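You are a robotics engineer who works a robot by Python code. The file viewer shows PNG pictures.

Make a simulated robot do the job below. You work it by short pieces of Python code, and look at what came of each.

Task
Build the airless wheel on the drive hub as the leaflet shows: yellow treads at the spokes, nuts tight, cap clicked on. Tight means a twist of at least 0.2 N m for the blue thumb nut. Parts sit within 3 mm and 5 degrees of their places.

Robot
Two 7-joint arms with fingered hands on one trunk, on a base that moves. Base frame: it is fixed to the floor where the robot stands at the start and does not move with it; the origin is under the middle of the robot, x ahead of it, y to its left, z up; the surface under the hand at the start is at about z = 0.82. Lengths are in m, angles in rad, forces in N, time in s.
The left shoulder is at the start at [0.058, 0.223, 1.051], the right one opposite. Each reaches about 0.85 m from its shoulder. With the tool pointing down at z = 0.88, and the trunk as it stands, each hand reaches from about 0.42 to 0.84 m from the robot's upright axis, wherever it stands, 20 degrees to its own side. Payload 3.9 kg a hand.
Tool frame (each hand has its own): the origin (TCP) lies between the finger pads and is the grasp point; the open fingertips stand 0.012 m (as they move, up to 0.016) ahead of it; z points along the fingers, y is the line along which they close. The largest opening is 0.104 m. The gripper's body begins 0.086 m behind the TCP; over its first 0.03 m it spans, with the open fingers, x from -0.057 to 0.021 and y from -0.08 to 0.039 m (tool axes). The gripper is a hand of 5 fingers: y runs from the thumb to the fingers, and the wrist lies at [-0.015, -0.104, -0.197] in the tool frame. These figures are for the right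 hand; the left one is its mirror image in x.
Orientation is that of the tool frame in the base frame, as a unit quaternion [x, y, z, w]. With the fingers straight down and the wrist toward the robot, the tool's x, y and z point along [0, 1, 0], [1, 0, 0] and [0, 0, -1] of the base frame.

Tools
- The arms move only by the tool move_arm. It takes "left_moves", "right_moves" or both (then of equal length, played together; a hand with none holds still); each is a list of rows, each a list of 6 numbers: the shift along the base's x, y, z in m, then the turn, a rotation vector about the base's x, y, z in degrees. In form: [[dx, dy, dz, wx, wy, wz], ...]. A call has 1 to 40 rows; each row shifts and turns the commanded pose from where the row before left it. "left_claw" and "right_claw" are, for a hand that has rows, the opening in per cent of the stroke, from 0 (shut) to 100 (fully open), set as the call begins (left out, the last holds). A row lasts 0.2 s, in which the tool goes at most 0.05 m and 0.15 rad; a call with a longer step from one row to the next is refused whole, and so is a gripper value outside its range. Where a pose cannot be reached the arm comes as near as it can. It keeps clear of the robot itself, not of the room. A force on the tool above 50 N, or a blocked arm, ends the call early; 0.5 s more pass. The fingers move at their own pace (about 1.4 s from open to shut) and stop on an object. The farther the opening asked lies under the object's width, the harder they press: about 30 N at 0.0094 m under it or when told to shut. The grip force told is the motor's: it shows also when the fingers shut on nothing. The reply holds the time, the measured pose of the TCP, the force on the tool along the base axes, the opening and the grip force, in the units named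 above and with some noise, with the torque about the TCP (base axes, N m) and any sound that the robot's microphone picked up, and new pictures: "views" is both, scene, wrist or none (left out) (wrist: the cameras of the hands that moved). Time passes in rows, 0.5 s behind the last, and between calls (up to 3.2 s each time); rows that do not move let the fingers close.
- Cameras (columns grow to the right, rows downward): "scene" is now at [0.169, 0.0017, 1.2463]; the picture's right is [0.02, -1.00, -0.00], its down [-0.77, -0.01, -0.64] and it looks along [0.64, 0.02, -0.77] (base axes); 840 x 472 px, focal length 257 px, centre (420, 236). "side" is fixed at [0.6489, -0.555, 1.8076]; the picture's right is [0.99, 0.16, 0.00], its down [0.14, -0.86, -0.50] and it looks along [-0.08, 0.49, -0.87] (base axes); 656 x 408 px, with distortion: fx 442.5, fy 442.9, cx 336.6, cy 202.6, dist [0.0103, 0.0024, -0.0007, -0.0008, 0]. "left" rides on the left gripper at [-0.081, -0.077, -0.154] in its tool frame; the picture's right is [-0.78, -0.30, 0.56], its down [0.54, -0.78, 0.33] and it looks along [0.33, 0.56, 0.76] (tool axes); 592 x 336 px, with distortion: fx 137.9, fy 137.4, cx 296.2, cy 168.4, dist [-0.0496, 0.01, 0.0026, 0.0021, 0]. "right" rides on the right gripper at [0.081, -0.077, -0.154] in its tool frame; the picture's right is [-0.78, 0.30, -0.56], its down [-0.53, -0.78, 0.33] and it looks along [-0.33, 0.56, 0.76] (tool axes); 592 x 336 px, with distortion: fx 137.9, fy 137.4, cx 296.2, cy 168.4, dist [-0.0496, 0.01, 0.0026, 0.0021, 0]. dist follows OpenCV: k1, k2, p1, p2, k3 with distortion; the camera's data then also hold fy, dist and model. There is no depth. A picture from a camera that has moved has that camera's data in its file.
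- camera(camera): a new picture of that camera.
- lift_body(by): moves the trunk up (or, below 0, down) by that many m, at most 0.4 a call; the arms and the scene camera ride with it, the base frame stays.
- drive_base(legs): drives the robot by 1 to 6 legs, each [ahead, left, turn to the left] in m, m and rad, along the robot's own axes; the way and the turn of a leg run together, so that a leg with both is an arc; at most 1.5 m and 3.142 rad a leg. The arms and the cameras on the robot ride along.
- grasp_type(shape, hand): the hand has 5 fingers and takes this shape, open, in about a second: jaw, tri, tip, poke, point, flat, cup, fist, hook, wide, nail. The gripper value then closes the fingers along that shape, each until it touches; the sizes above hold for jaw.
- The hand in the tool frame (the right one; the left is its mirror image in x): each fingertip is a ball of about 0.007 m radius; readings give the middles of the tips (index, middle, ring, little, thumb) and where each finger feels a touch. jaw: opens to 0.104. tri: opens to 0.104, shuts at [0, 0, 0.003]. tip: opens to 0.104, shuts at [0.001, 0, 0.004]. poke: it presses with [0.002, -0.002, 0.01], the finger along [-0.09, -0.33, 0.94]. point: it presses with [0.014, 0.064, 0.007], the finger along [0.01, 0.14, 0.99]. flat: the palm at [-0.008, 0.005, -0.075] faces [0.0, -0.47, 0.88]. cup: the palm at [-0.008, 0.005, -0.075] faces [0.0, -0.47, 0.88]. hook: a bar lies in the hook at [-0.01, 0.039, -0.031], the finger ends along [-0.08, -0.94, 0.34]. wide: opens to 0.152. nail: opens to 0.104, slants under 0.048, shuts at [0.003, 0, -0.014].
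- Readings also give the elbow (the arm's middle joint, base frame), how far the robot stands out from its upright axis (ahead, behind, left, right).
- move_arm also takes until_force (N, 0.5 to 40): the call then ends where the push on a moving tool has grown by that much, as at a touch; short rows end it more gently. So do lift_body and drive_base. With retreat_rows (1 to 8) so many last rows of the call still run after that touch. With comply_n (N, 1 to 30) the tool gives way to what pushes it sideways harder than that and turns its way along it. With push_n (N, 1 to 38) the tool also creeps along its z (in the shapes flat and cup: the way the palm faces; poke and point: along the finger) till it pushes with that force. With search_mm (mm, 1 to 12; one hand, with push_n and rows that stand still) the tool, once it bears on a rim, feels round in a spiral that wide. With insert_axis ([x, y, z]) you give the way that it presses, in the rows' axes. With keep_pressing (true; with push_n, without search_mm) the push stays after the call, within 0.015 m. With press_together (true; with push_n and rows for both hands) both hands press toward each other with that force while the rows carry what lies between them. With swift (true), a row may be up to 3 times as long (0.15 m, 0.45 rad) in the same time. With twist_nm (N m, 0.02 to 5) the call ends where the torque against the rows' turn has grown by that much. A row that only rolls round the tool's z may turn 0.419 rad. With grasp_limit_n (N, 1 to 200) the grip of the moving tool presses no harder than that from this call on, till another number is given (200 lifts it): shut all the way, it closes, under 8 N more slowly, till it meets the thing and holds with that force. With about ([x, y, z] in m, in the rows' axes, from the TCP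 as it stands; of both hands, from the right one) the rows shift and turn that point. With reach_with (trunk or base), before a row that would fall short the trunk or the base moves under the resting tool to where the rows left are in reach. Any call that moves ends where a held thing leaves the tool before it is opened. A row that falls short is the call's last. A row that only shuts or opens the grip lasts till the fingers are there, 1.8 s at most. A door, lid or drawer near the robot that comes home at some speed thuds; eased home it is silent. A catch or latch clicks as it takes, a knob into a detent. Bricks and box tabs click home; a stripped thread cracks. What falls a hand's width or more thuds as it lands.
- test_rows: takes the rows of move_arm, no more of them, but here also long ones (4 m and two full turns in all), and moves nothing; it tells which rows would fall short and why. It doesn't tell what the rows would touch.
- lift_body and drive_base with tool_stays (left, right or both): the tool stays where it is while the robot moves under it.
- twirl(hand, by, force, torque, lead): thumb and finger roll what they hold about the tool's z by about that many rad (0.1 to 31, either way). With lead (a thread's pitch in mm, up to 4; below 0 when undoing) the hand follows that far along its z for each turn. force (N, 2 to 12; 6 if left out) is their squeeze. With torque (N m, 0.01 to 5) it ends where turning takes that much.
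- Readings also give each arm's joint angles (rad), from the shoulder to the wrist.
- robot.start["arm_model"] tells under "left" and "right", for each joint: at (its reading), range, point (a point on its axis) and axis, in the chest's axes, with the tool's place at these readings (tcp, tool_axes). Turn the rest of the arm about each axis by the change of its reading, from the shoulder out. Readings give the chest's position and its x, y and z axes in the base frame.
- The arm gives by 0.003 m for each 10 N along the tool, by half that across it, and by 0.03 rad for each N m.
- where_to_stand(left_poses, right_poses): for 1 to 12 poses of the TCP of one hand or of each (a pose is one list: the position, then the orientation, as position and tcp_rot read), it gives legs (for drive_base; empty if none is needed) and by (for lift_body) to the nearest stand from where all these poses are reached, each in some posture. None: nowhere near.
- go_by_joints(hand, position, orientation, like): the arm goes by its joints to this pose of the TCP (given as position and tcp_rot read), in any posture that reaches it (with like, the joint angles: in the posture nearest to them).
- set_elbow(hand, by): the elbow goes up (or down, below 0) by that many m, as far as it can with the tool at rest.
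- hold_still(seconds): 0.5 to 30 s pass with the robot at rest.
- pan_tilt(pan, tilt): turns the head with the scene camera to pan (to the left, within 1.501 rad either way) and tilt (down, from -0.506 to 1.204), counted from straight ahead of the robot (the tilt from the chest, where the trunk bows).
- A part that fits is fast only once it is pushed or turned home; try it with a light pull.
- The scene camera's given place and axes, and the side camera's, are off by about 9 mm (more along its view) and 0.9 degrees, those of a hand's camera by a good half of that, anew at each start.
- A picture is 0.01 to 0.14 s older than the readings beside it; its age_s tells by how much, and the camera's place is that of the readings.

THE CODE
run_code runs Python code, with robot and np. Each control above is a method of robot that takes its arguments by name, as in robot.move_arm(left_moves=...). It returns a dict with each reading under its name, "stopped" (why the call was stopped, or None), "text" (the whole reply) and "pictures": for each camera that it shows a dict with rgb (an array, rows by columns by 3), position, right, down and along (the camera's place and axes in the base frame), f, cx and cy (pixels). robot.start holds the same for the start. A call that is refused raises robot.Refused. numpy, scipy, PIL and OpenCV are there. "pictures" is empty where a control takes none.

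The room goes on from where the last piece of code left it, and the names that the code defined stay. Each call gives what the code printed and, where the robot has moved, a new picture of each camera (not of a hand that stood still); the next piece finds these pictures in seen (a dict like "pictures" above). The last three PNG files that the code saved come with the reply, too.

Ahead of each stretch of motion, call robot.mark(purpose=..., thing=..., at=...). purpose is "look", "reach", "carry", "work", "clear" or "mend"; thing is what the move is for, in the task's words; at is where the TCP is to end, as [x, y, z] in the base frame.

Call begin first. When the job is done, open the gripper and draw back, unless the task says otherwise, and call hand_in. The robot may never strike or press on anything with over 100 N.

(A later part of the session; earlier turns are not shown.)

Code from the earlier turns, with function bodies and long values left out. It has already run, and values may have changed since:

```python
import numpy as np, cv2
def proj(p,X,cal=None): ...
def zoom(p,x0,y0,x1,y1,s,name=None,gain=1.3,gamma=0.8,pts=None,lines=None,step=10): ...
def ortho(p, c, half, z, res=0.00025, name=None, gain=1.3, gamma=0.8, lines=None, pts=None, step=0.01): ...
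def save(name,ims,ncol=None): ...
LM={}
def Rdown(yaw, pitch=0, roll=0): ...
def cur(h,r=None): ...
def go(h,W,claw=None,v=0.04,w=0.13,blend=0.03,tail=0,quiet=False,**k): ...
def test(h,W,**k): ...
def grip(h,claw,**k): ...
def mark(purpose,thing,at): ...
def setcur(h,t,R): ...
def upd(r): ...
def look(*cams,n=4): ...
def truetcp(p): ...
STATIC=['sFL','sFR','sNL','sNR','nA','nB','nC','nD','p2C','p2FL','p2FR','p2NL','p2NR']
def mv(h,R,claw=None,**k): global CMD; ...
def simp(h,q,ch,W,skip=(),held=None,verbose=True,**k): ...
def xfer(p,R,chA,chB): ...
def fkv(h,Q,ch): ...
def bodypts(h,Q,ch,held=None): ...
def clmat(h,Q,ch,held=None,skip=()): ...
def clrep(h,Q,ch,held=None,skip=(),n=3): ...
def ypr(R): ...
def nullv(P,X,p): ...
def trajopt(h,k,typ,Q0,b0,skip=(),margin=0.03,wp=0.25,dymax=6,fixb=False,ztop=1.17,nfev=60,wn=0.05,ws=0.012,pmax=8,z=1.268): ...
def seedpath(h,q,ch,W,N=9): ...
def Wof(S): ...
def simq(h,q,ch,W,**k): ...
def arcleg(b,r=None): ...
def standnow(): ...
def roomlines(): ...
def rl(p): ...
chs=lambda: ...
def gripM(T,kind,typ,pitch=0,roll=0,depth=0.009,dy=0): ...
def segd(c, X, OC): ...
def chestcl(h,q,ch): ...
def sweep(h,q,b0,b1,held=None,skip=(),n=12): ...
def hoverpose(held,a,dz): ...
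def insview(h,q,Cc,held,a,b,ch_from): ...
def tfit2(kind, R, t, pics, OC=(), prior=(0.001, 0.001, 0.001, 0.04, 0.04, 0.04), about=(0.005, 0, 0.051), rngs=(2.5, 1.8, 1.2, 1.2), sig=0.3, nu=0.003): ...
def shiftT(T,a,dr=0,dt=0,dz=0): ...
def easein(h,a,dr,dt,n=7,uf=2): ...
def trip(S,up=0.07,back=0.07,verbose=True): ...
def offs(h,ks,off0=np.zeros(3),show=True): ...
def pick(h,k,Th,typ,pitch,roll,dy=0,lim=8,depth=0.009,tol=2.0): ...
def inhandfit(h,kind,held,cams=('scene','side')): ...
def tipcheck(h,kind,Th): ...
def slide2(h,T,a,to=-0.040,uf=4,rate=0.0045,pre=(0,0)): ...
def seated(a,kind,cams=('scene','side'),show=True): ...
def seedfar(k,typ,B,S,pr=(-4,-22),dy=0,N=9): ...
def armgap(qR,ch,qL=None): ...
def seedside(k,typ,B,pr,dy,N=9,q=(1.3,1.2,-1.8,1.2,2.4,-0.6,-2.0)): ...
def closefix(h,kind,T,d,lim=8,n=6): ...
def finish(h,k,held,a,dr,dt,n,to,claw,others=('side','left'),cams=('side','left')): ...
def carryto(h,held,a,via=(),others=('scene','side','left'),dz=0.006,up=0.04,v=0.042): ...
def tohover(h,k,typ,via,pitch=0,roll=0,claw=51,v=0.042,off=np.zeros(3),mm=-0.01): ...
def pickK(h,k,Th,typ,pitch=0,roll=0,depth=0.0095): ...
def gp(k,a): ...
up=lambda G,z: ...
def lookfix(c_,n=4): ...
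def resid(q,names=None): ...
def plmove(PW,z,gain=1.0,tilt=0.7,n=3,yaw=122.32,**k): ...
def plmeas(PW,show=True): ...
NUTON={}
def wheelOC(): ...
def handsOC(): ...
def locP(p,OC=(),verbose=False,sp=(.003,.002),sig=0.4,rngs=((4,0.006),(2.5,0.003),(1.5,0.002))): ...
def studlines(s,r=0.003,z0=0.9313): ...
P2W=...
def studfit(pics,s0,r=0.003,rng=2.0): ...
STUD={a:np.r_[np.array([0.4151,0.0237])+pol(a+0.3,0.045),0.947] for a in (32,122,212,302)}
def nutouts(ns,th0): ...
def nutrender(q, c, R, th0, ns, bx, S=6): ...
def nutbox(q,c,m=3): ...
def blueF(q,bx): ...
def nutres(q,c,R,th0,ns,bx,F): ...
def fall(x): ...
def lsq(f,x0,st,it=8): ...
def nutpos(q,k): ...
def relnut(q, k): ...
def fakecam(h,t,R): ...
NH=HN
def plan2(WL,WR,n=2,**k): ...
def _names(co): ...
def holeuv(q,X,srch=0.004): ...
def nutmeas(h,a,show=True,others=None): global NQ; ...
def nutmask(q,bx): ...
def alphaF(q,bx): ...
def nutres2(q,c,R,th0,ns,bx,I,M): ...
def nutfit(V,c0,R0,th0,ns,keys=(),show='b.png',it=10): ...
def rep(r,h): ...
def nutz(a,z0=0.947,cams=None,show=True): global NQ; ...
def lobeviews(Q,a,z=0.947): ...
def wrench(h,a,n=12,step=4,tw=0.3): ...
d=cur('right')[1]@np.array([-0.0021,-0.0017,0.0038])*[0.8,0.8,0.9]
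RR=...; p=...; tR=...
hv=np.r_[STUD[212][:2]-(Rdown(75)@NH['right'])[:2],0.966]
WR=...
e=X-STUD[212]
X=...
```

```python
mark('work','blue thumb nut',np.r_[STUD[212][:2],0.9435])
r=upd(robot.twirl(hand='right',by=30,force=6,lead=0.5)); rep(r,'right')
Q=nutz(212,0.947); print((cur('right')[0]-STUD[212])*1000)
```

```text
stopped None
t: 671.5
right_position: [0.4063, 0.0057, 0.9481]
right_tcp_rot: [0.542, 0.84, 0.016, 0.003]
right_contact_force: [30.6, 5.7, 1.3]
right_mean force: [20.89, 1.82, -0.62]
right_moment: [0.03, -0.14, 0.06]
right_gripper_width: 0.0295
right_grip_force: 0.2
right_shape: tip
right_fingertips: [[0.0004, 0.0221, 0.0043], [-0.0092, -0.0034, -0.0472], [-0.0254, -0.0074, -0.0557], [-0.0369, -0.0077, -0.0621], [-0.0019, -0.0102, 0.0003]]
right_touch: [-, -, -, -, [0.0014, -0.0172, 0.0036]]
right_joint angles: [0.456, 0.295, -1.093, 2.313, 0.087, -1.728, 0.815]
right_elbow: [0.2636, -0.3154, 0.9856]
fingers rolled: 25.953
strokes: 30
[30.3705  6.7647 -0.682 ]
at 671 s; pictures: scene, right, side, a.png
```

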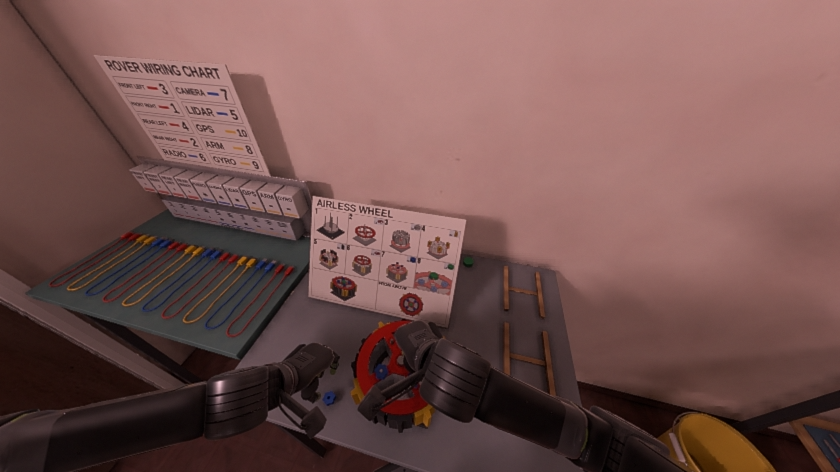

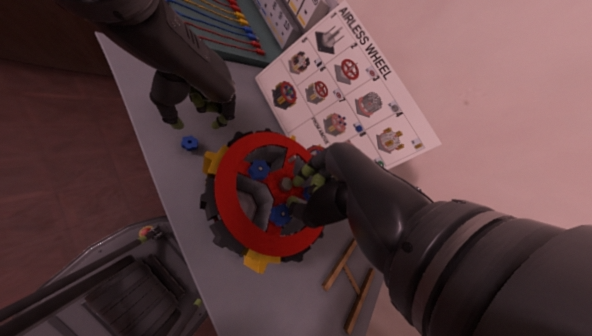

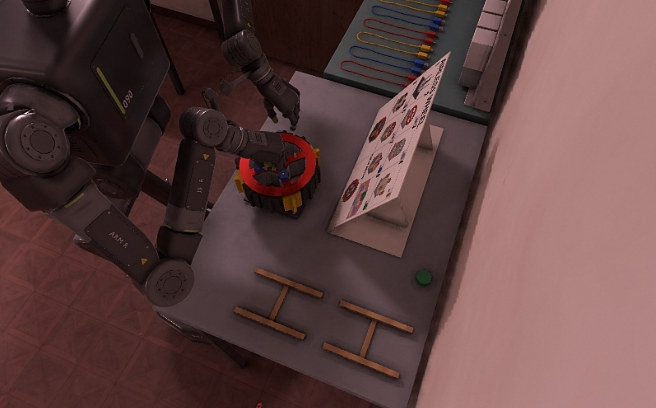

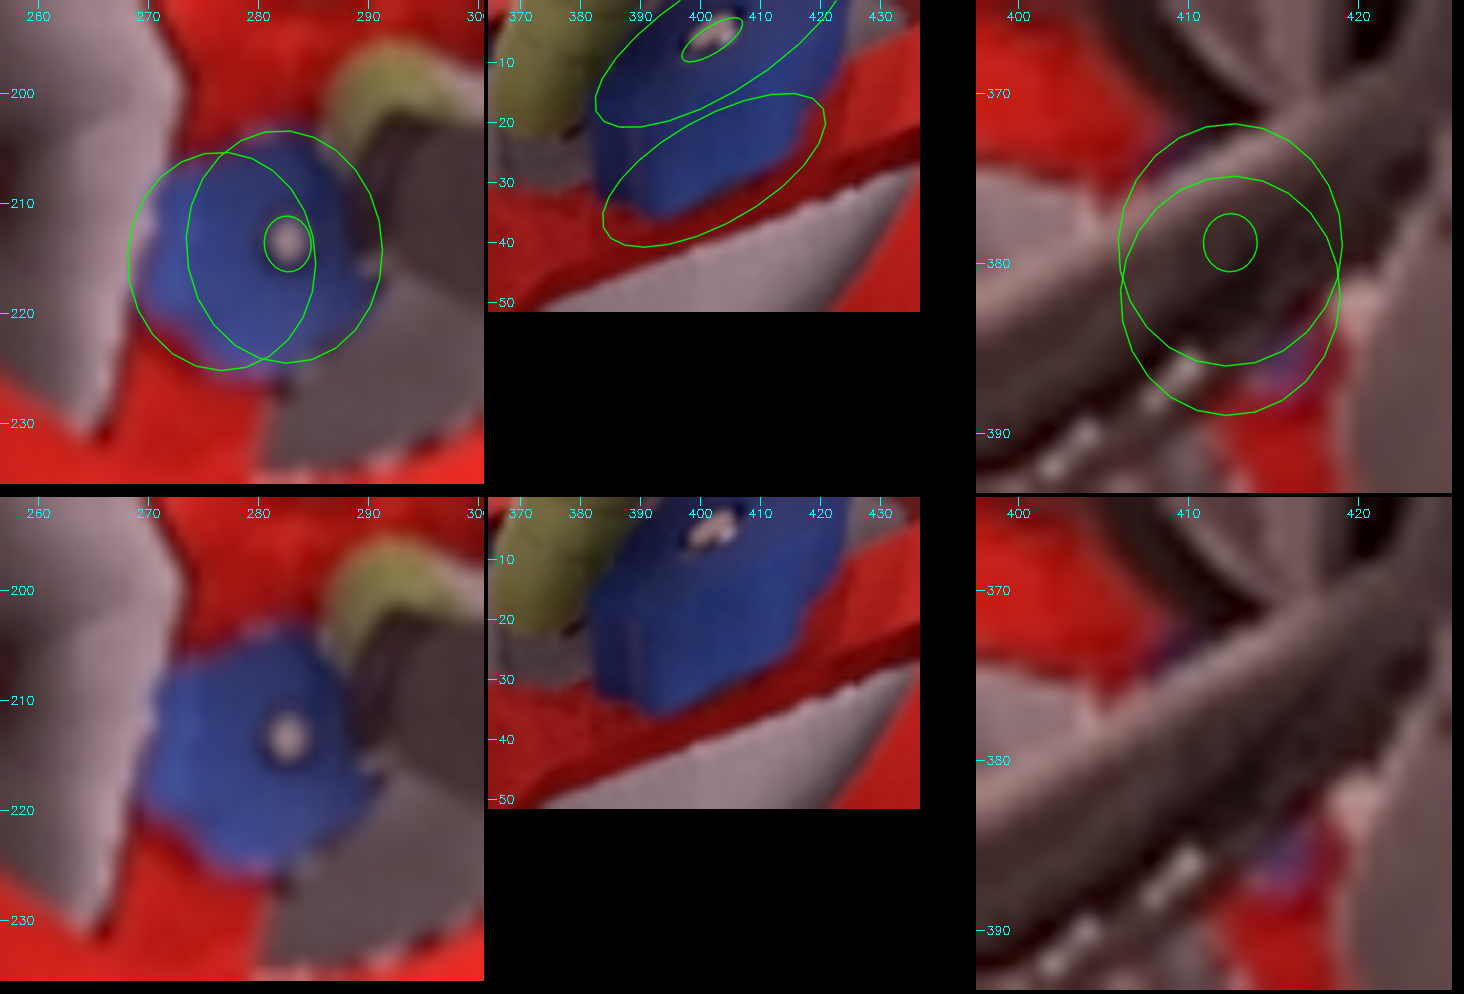

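```python
NUTON[212]=0.947
mark('mend','blue thumb nut',cur('right')[0]+[0.006,0.002,0])
r=mv('right',[[0]*6]*5,comply_n=2); rep(r,'right')
Q=nutz(212,0.947); print((cur('right')[0]-STUD[212])*1000)
```

```text
t 673.0 stopped: None
  right [0.4202 0.0107 0.948 ] (raw-) [-0.4 -1.1  0.5] yaw 24.6 z [ 0.011  0.02  -1.   ] F [13.3, 3.2, -0.4] M [-0.01, -0.05, 0.09] w 0.0418 g 0.1 
    q [0.485, 0.276, -1.061, 2.253, 0.14, -1.707, 0.791] elb [0.2726, -0.3117, 0.9911]
  * right_mean force [19.14, 5.32, 2.46]
  * right_touch [None, None, None, None, [0.0007, -0.0333, 0.004]]
stopped None
t: 673.0
right_position: [0.4198, 0.0096, 0.9485]
right_tcp_rot: [0.54, 0.841, 0.012, -0.001]
right_contact_force: [13.3, 3.2, -0.4]
right_mean force: [19.14, 5.32, 2.46]
right_moment: [-0.01, -0.05, 0.09]
right_gripper_width: 0.0418
right_grip_force: 0.1
right_shape: tip
right_fingertips: [[0.0004, 0.0221, 0.0043], [-0.0092, -0.0034, -0.0472], [-0.0254, -0.0074, -0.0557], [-0.0369, -0.0077, -0.0621], [-0.0016, -0.0247, 0.0023]]
right_touch: [-, -, -, -, [0.0007, -0.0333, 0.004]]
right_joint angles: [0.485, 0.276, -1.061, 2.253, 0.14, -1.707, 0.791]
right_elbow: [0.2726, -0.3117, 0.9911]
right joints allow a turn about the tool's z of: [0.524, -4.363]
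[43.5721 11.4887 -0.5133]
at 674 s; pictures: scene, right, side, a.png
```

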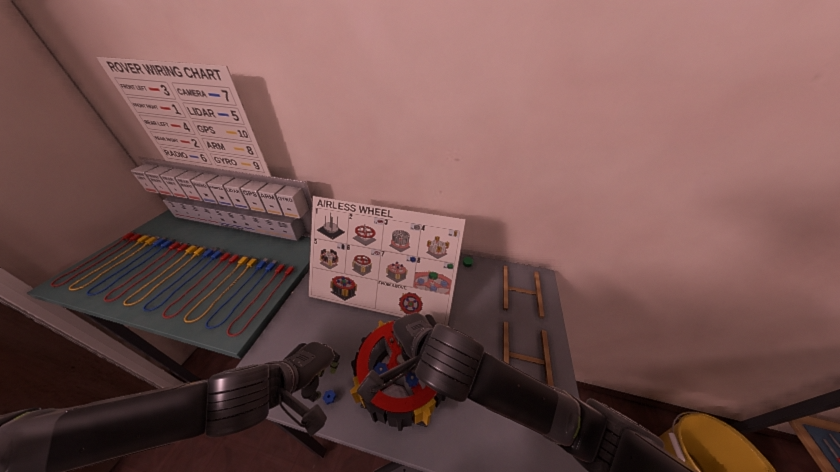

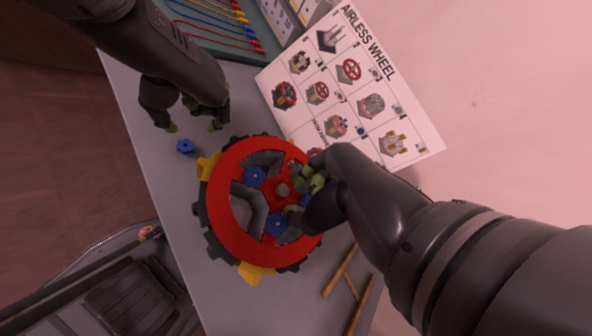

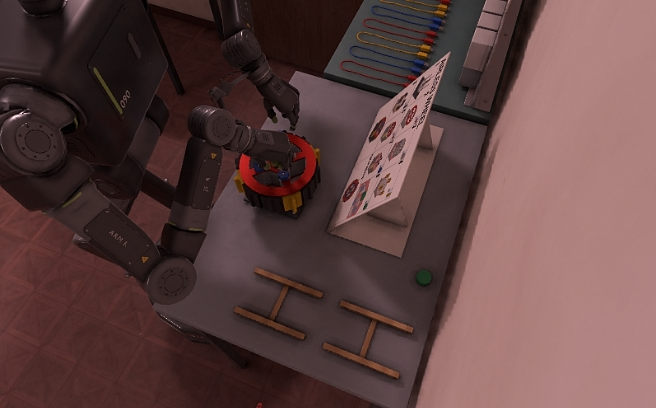

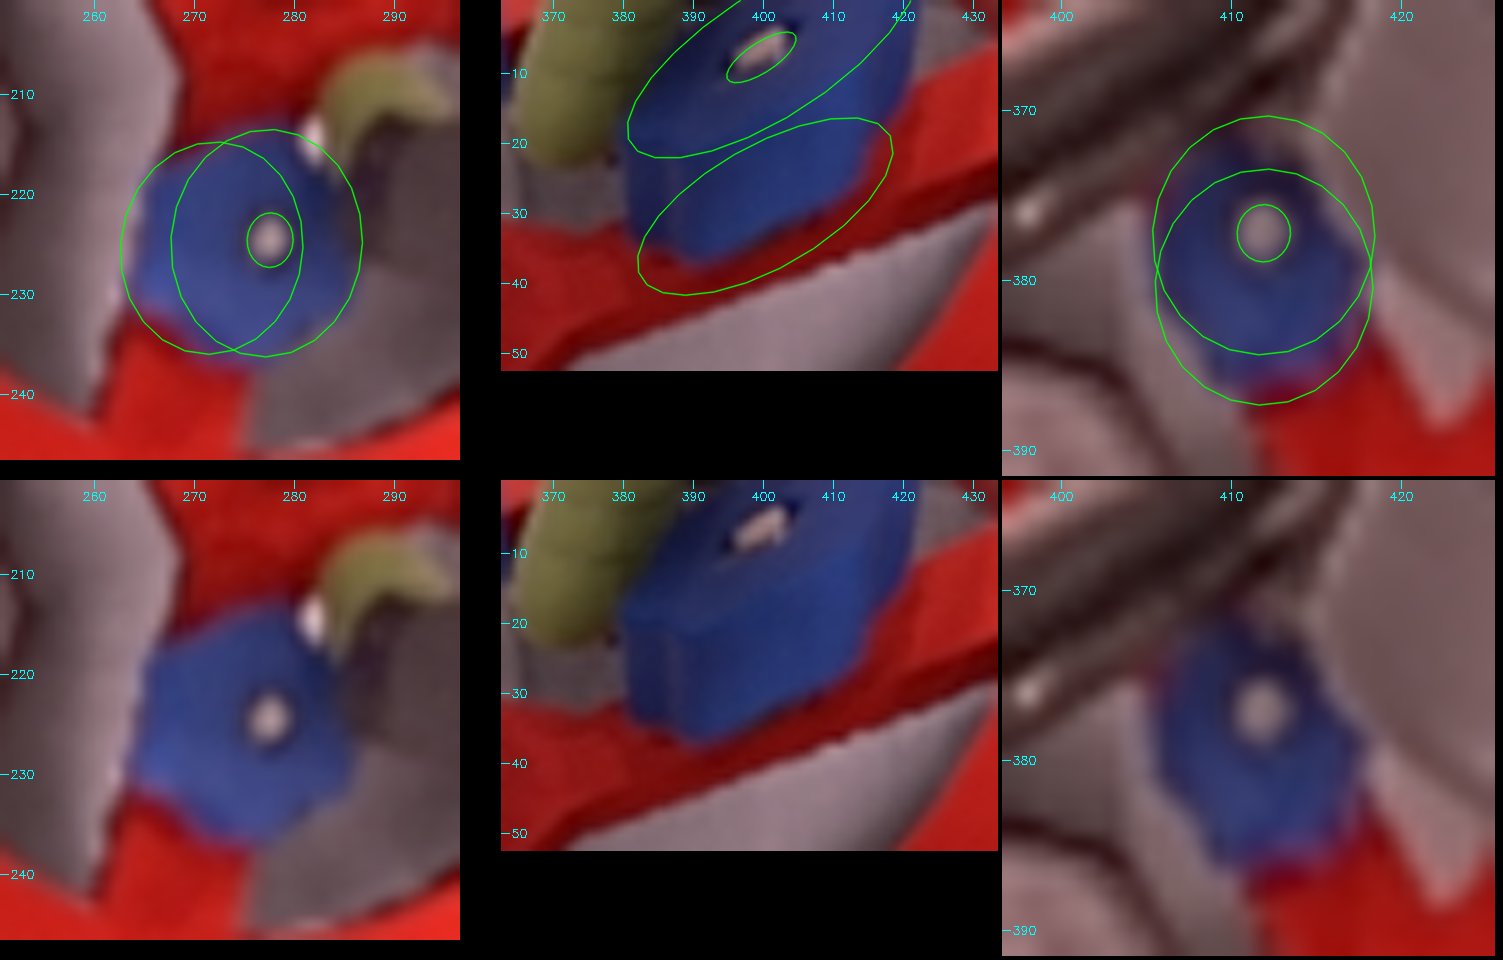

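```python
tR,RR=cur('right'); mark('mend','blue thumb nut',tR+[0,0,0.028])
r=mv('right',[[0.0005,0.0002,0,0,0,0]]+[[0,0,0.004,0,0,0]]*7,claw=16,until_force=6); print(r['right_fingertips'])
Q=nutz(212,0.947,show=False); print((cur('right')[0]-tR)*1000,ypr(cur('right')[1]))
tR,RR=cur('right'); hv=np.r_[STUD[212][:2],0.972]
WR=[(hv,Rdown(85))]; plan2(None,WR); test('right',WR)
save('a.png',[ortho(Q[0],P2W[1],0.115,0.9317,res=0.0003,gain=1.8),zoom(Q[1],270,0,520,140,3,gain=2)])
```

```text
t 676.2 stopped: None
  right [0.4141 0.0118 0.9744] (raw-) [ 0.  -1.1  0.7] yaw 25.0 z [ 0.007  0.018 -1.   ] F [0.4, 1.2, -1.2] M [-0.03, -0.01, 0.04] w 0.0152 g 0.0 
    q [0.524, 0.234, -1.033, 2.292, 0.18, -1.806, 0.78] elb [0.2843, -0.2957, 0.9935]
[[0.0006, 0.0153, 0.0036], [-0.0092, -0.0034, -0.0472], [-0.0255, -0.0063, -0.0556], [-0.0365, -0.0075, -0.0607], [0.0006, -0.0157, 0.003]]
[-6.1934  0.7897 26.0883] [25.0121  0.8568  0.7275]
[0.402 0.102 0.973] ypr [25.  1.  1.] [ 0.52  0.23 -1.04  2.28  0.18 -1.79  0.78] [(9, 'wheel', 'thumb2'), (11, 'wheel', 'index2')]
[0.4   0.101 0.973] ypr [28.  1.  1.] [ 0.53  0.25 -1.03  2.29  0.21 -1.77  0.74] [(9, 'wheel', 'thumb2'), (11, 'wheel', 'index2')]
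[0.397 0.099 0.972] ypr [34.  1.  1.] [ 0.53  0.29 -1.02  2.3   0.29 -1.71  0.67] [(9, 'wheel', 'thumb2'), (11, 'wheel', 'index2')]
[0.393 0.097 0.972] ypr [41.  1.  0.] [ 0.55  0.33 -1.01  2.3   0.39 -1.64  0.58] [(9, 'wheel', 'thumb2'), (11, 'wheel', 'index2')]
[0.388 0.094 0.972] ypr [49.  1.  0.] [ 0.56  0.37 -1.    2.3   0.5  -1.58  0.48] [(10, 'wheel', 'thumb2'), (11, 'wheel', 'index2')]
[0.384 0.092 0.972] ypr [56.  1.  0.] [ 0.58  0.4  -0.99  2.3   0.6  -1.52  0.37] [(11, 'wheel', 'index2'), (11, 'wheel', 'thumb2')]
[0.38  0.089 0.972] ypr [64.  0.  0.] [ 0.61  0.43 -0.99  2.28  0.71 -1.47  0.25] [(10, 'wheel', 'index2'), (13, 'wheel', 'thumb2')]
[0.376 0.087 0.972] ypr [71.  0.  0.] [ 0.63  0.46 -0.99  2.27  0.82 -1.43  0.13] [(10, 'wheel', 'index2'), (15, 'wheel', 'thumb2')]
[0.372 0.084 0.972] ypr [78.  0.  0.] [ 0.66  0.47 -1.    2.25  0.92 -1.4   0.01] [(10, 'wheel', 'index2'), (16, 'wheel', 'thumb2')]
[0.369 0.083 0.972] ypr [83.  0.  0.] [ 0.67  0.48 -1.    2.23  0.98 -1.39 -0.07] [(10, 'wheel', 'index2'), (17, 'wheel', 'thumb2')]
[0.368 0.082 0.972] ypr [85. -0. -0.] [ 0.68  0.48 -1.    2.22  1.02 -1.39 -0.11] [(10, 'wheel', 'index2'), (18, 'wheel', 'thumb2')]
chest 0.049
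hand gap [0.078 0.081 0.081 0.089 0.102 0.112 0.112 0.108 0.106 0.106 0.105 0.105 0.1   0.1   0.098]
every row is in reach
right fingertips at the last pose, as now bent (base frame): [[0.378, 0.013, 0.97], [0.386, -0.006, 1.021], [0.401, -0.011, 1.029], [0.412, -0.013, 1.035], [0.375, -0.017, 0.971]]
at 676 s; pictures: scene, right, side, a.png
```

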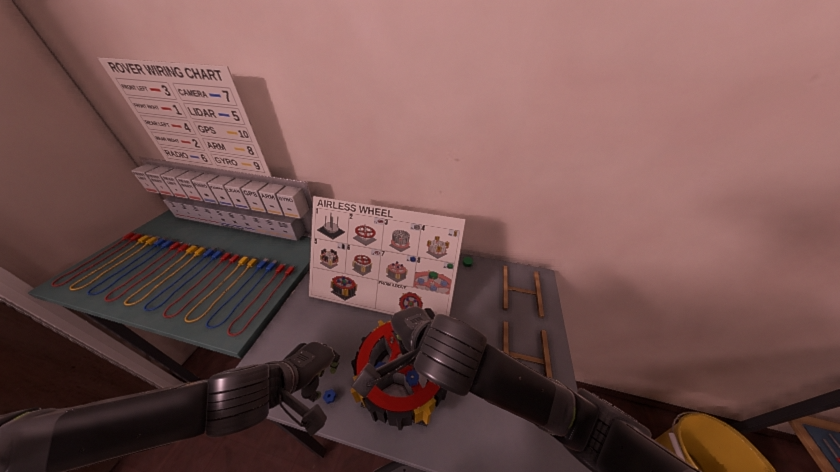

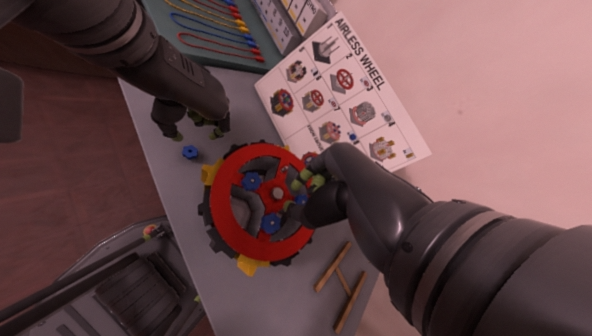

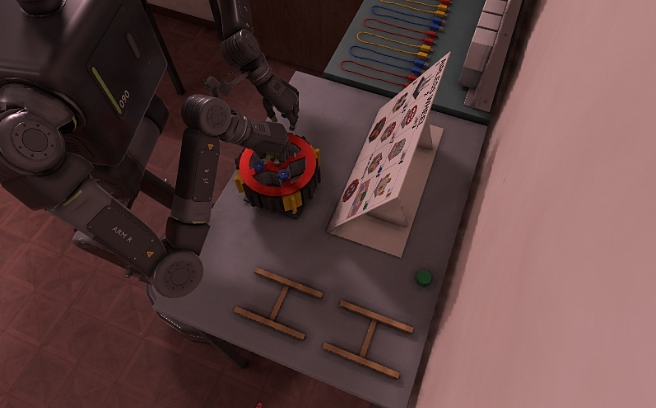

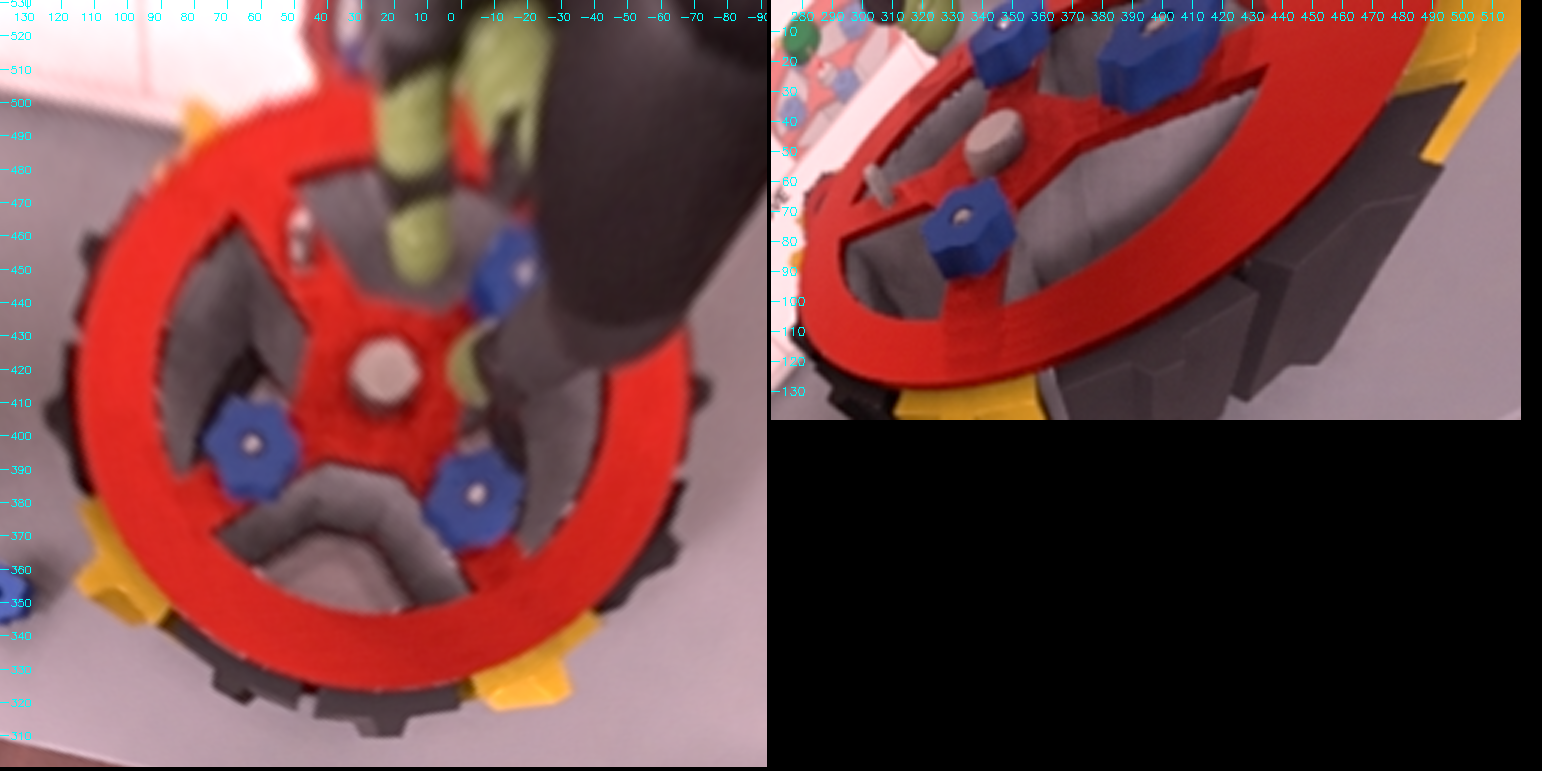

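```python
g=np.r_[STUD[212][:2],0.9455]
mark('reach','blue thumb nut',g)
r=upd(robot.grasp_type(shape='tri',hand='right'))
p=look('right'); locP(p,handsOC()); setcur('right',*truetcp(p))
r=go('right',[(np.r_[STUD[212][:2],0.97],Rdown(82)),(g,Rdown(85))],claw=38,v=0.014,blend=0.008); print(r['right_fingertips'])
Q0_=nutz(212,0.947,show=False); print((cur('right')[0]-g)*1000)
save('a.png',lobeviews(Q0_,212),3)
```

```text
t 680.1 stopped: None
  right [ 0.3751 -0.0011  0.9462] (raw-) [-0.3 -0.7  0.1] yaw 84.9 z [-0.005 -0.001 -1.   ] F [-0.7, -0.6, -0.2] M [0.0, 0.04, -0.02] w 0.0393 g 0.1 
    q [0.625, 0.496, -1.018, 2.197, 0.976, -1.347, -0.148] elb [0.297, -0.375, 1.0375]
    err mm [-1.941  -0.7966  0.6602] deg [-0.05  0.3  -0.05] rows 12
[[0.0087, 0.0269, 0.0037], [-0.0089, 0.0265, 0.004], [-0.0255, -0.0063, -0.0556], [-0.0371, -0.0082, -0.0608], [0.0002, -0.0272, 0.0031]]
[-0.1211  0.9792 -0.348 ]
at 680 s; pictures: scene, right, side, a.png
```

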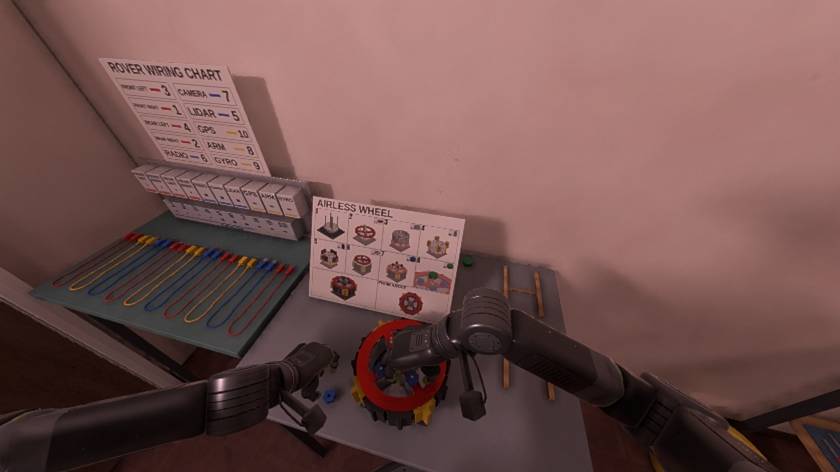

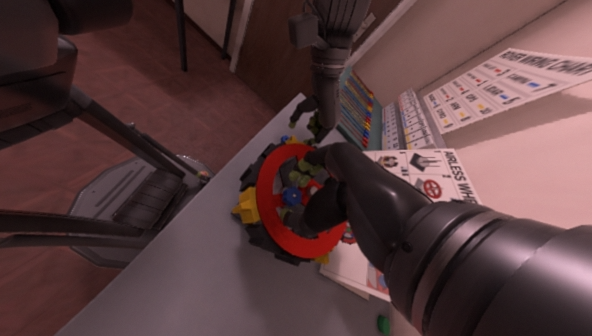

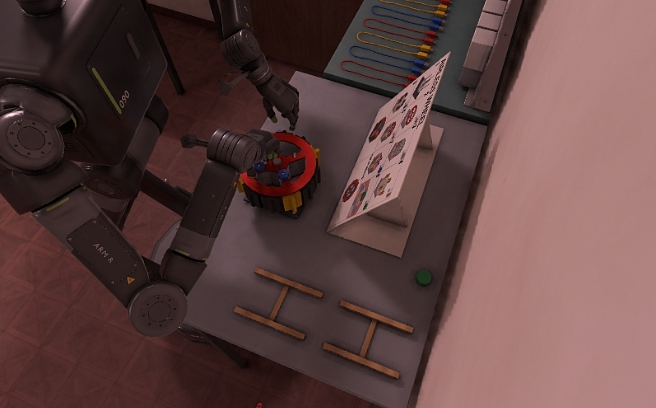

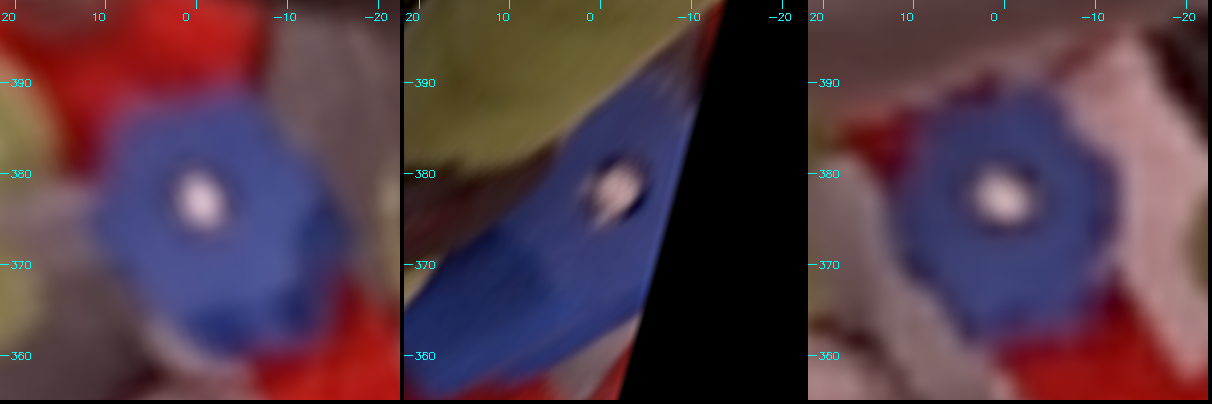

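```python
mark('work','blue thumb nut',g)
r=grip('right',0,grasp_limit_n=18); M0=np.array(r['right_moment'])
r=wrench('right',212,n=6,step=3,tw=0.25); rep(r,'right')
Q2_=nutz(212,0.947,show=False); print((cur('right')[0]-g)*1000)
save('a.png',lobeviews(Q0_,212)+lobeviews(Q2_,212),3)
```

```text
t 681.4 stopped: None
  right [ 0.3753 -0.0016  0.948 ] (raw-) [ 0.3 -1.5  0.3] yaw 84.9 z [-0.005 -0.    -1.   ] F [0.8, 1.6, 0.2] M [0.02, 0.02, -0.04] w 0.0198 g 11.3 
    q [0.627, 0.496, -1.016, 2.197, 0.976, -1.347, -0.148] elb [0.297, -0.375, 1.0375]
  * right_mean force [-0.11, 0.18, 0.31]
  * right_touch [[0.0062, 0.0095, 0.0042], [-0.0062, 0.0106, 0.0044], None, None, None]
    tips [[0.0084, 0.0152, 0.0041], [-0.009, 0.0169, 0.0051], [-0.0255, -0.0063, -0.0556], [-0.0371, -0.0082, -0.0608], [-0.0001, -0.0215, 0.0041]]
t 683.3 stopped: None
  right [ 0.3732 -0.0015  0.9472] (raw-) [-0.2 -0.9  1.1] yaw 67.4 z [-0.005  0.004 -1.   ] F [-4.5, -1.4, -0.8] M [0.0, 0.0, 0.16] w 0.016 g 18.2 
    q [0.539, 0.475, -1.011, 2.288, 0.702, -1.407, 0.171] elb [0.2767, -0.3708, 1.0203]
  * right_touch [[0.0065, 0.0088, 0.0028], [-0.0072, 0.0114, 0.0037], None, None, [-0.0008, -0.0114, 0.0032]]
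turned -17.5 [0.0093, 0.0122, 0.0032] [-0.0001, -0.0172, 0.0031] None
stopped None
t: 683.3
right_position: [0.373, -0.0024, 0.9483]
right_tcp_rot: [0.196, 0.981, 0.002, -0.003]
right_contact_force: [-4.5, -1.4, -0.8]
right_moment: [0.0, 0.0, 0.16]
right_gripper_width: 0.016
right_grip_force: 18.2
right_shape: tri
right_fingertips: [[0.0093, 0.0122, 0.0032], [-0.0077, 0.0161, 0.0039], [-0.0255, -0.0032, -0.0658], [-0.0376, -0.006, -0.0697], [-0.0001, -0.0172, 0.0031]]
right_touch: [[0.0065, 0.0088, 0.0028], [-0.0072, 0.0114, 0.0037], -, -, [-0.0008, -0.0114, 0.0032]]
right_joint angles: [0.539, 0.475, -1.011, 2.288, 0.702, -1.407, 0.171]
right_elbow: [0.2767, -0.3708, 1.0203]
right joints allow a turn about the tool's z of: [1.222, -3.84]
[-1.4591  1.7314  0.2246]
at 683 s; pictures: scene, right, side, a.png
```

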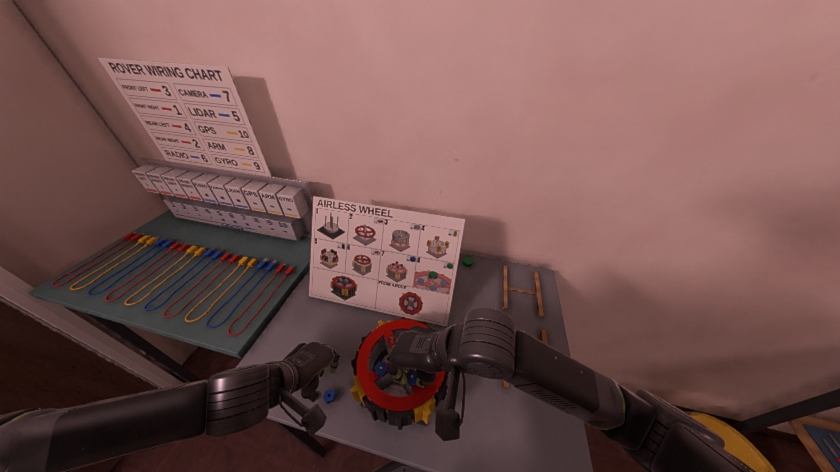

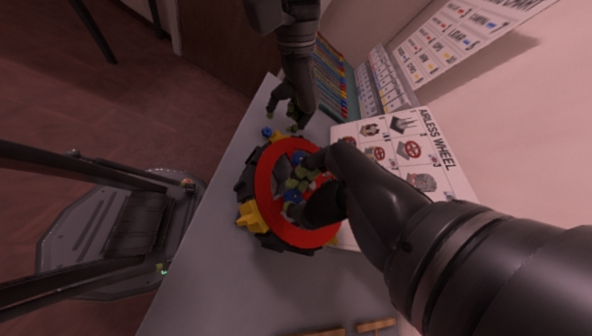

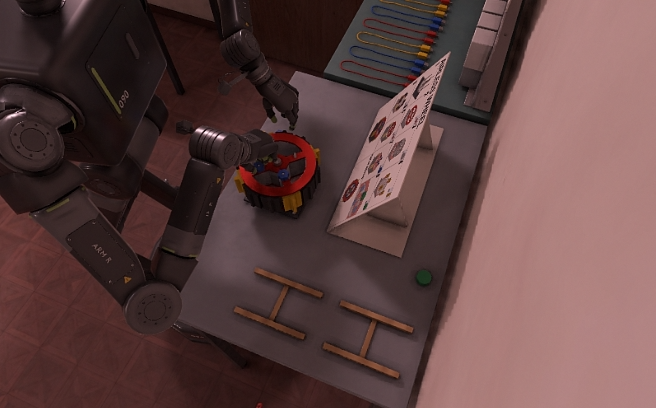

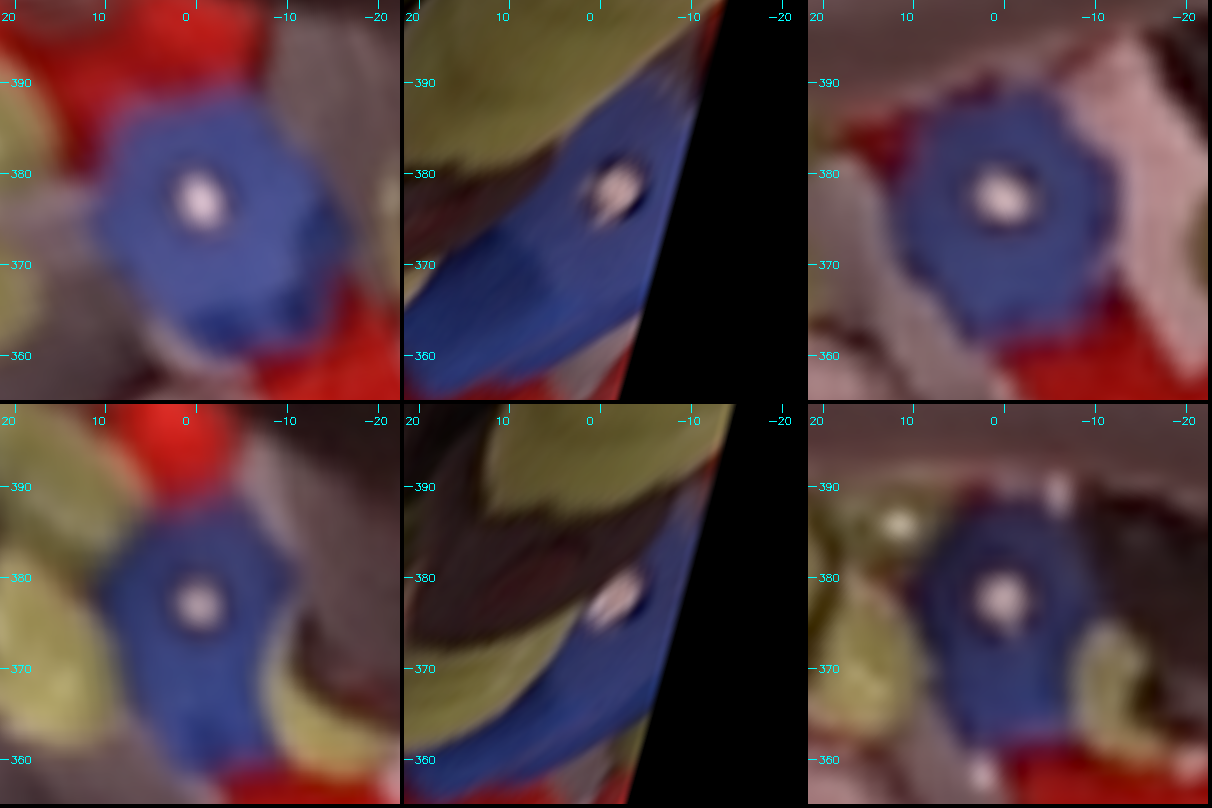

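```python
r=grip('right',0,grasp_limit_n=30); m0=r['right_moment'][2]
r=wrench('right',212,n=6,step=3.5,tw=max(0.08,0.3-m0)); rep(r,'right')
Q3_=nutz(212,0.947,show=False); print((cur('right')[0]-g)*1000)
save('a.png',lobeviews(Q2_,212)+lobeviews(Q3_,212),3)
```

```text
t 683.9 stopped: None
  right [ 0.3754 -0.0017  0.9461] (raw-) [ 0.3 -0.7  0.2] yaw 67.4 z [-0.003  0.003 -1.   ] F [-0.1, -3.2, 0.2] M [0.02, -0.11, 0.06] w 0.0141 g 30.6 
    q [0.539, 0.475, -1.009, 2.288, 0.7, -1.407, 0.169] elb [0.2767, -0.3708, 1.0203]
  * right_mean force [-4.35, -1.13, 0.18]
  * right_touch [[0.0073, 0.0097, 0.003], [-0.0083, 0.0106, 0.0062], None, None, [0.0013, -0.0121, 0.0028]]
    tips [[0.0096, 0.0123, 0.0027], [-0.0123, 0.0141, 0.0031], [-0.0255, -0.0032, -0.0658], [-0.0376, -0.006, -0.0697], [0.0019, -0.0159, 0.0029]]
t 687.2 stopped: None
  right [0.3755 0.0002 0.9474] (raw-) [ 0.3 -1.3  0.6] yaw 46.4 z [-0.002  0.004 -1.   ] F [-1.2, 0.1, -0.5] M [0.02, -0.01, 0.17] w 0.0128 g 29.7 
    q [0.447, 0.391, -1.028, 2.354, 0.367, -1.576, 0.496] elb [0.2574, -0.3459, 0.9951]
  * right_touch [[0.0052, 0.0099, 0.003], [-0.0057, 0.0126, 0.0039], None, None, [-0.0023, -0.0135, 0.0031]]
turned -21.0 [0.0089, 0.0127, 0.0043] [-0.0017, -0.0163, 0.0028] None
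stopped None
t: 687.2
right_position: [0.3758, -0.0011, 0.948]
right_tcp_rot: [0.372, 0.928, 0.001, -0.002]
right_contact_force: [-1.2, 0.1, -0.5]
right_moment: [0.02, -0.01, 0.17]
right_gripper_width: 0.0128
right_grip_force: 29.7
right_shape: tri
right_fingertips: [[0.0089, 0.0127, 0.0043], [-0.0067, 0.0161, 0.0042], [-0.0255, -0.0032, -0.0658], [-0.0376, -0.006, -0.0697], [-0.0017, -0.0163, 0.0028]]
right_touch: [[0.0052, 0.0099, 0.003], [-0.0057, 0.0126, 0.0039], -, -, [-0.0023, -0.0135, 0.0031]]
right_joint angles: [0.447, 0.391, -1.028, 2.354, 0.367, -1.576, 0.496]
right_elbow: [0.2574, -0.3459, 0.9951]
right joints allow a turn about the tool's z of: [0.873, -4.189]
[-0.4989  1.5189  0.9723]
at 687 s; pictures: scene, right, side, a.png
```

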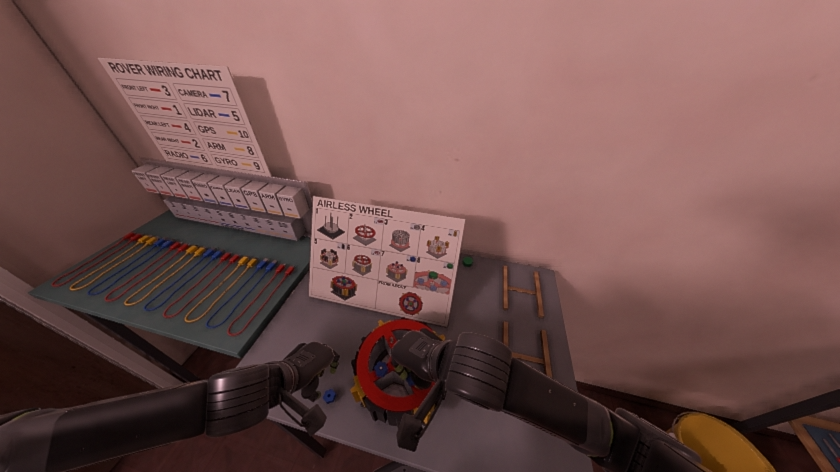

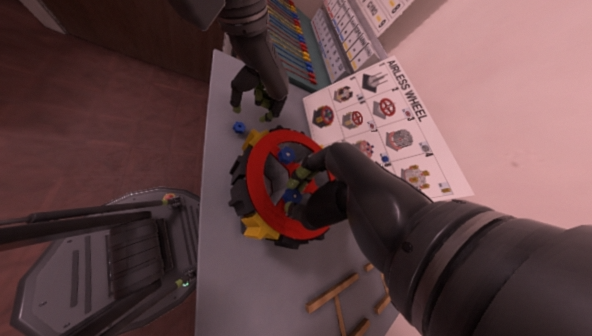

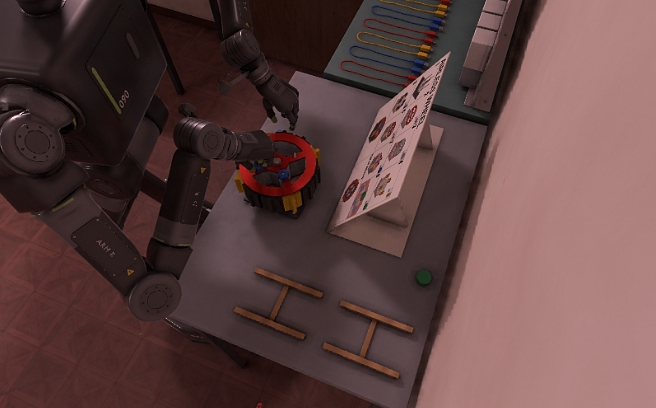

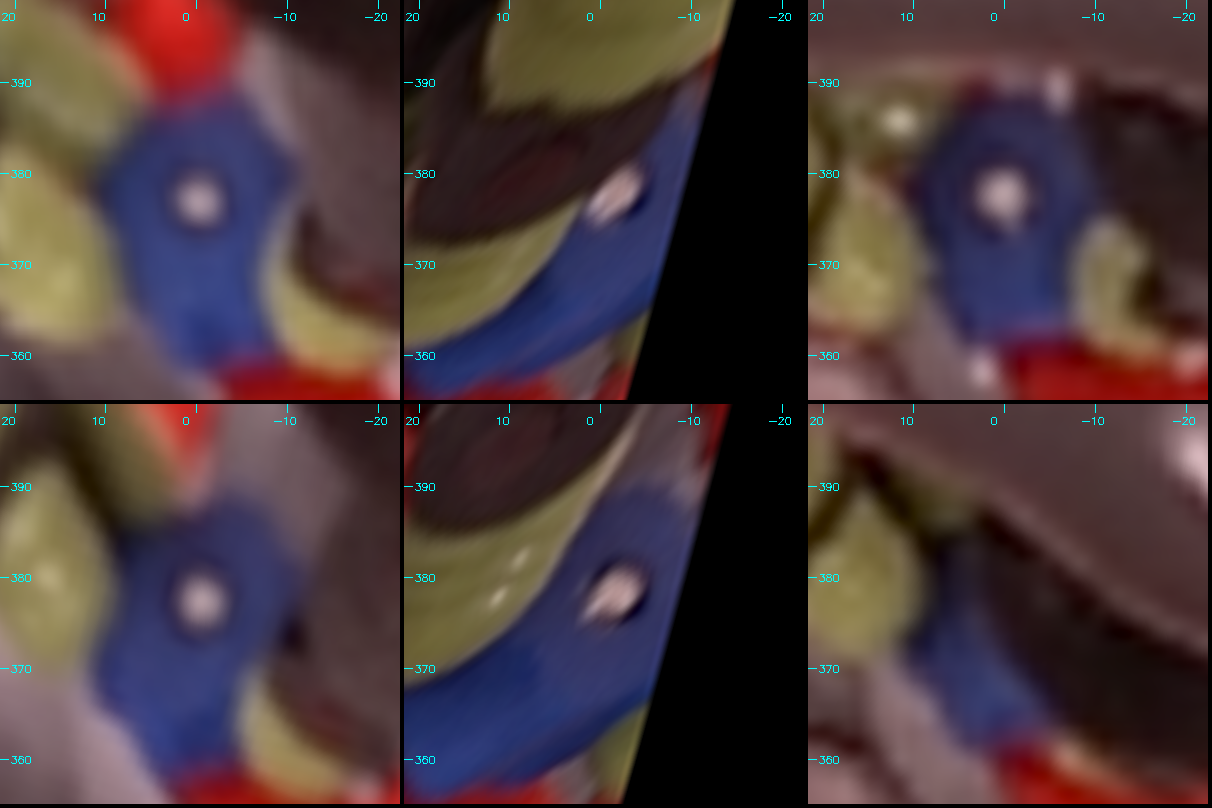

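```python
r=upd(robot.hold_still(seconds=0.7)); print(r['t'],r['right_moment'],r['right_contact_force'],r['right_fingertips']); m0=r['right_moment'][2]
p=look('right'); locP(p,handsOC()); setcur('right',*truetcp(p))
r=wrench('right',212,n=4,step=7,tw=max(0.1,0.3-m0)); rep(r,'right')
Q4_=nutz(212,0.947,show=False); print((cur('right')[0]-g)*1000)
save('a.png',lobeviews(Q3_,212)+lobeviews(Q4_,212),3)
```

```text
687.9 [-0.02, -0.02, 0.27] [-1.9, 0.6, -1.0] [[0.0089, 0.0127, 0.0043], [-0.0067, 0.0161, 0.0042], [-0.0255, -0.0032, -0.0658], [-0.0376, -0.006, -0.0697], [-0.0017, -0.0163, 0.0028]]
t 689.2 stopped: stopped in row 4 (right hand): the torque grew by the amount asked; the commanded pose is now the measured one
  right [0.3834 0.0036 0.9461] (raw-) [-0.6 -1.5  1.2] yaw 25.4 z [ 0.003  0.009 -1.   ] F [9.7, 7.0, -2.2] M [0.03, -0.03, 0.08] w 0.0099 g 29.5 
    q [0.389, 0.278, -1.082, 2.353, 0.056, -1.772, 0.764] elb [0.245, -0.3079, 0.9784]
  * right_touch [None, [-0.0059, 0.0045, 0.0028], None, None, None]
turned -21.1 [0.007, 0.008, 0.0015] [0.0161, 0.0107, -0.0085] None
stopped stopped in row 4 (right hand): the torque grew by the amount asked; the commanded pose is now the measured one
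t: 689.2
right_position: [0.3828, 0.0021, 0.9473]
right_tcp_rot: [0.534, 0.845, 0.005, -0.002]
right_contact_force: [9.7, 7.0, -2.2]
right_moment: [0.03, -0.03, 0.08]
right_gripper_width: 0.0099
right_grip_force: 29.5
right_shape: tri
right_fingertips: [[0.007, 0.008, 0.0015], [-0.008, 0.0084, 0.0023], [-0.0255, -0.0032, -0.0658], [-0.0376, -0.006, -0.0697], [0.0161, 0.0107, -0.0085]]
right_touch: [-, [-0.0059, 0.0045, 0.0028], -, -, -]
right_joint angles: [0.389, 0.278, -1.082, 2.353, 0.056, -1.772, 0.764]
right_elbow: [0.245, -0.3079, 0.9784]
right joints allow a turn about the tool's z of: [0.524, -4.538]
stopped in row 4 (right hand): the torque grew by the amount asked; the commanded pose is now the measured one
[6.6191 3.8317 0.17  ]
at 690 s; pictures: scene, right, side, a.png
```

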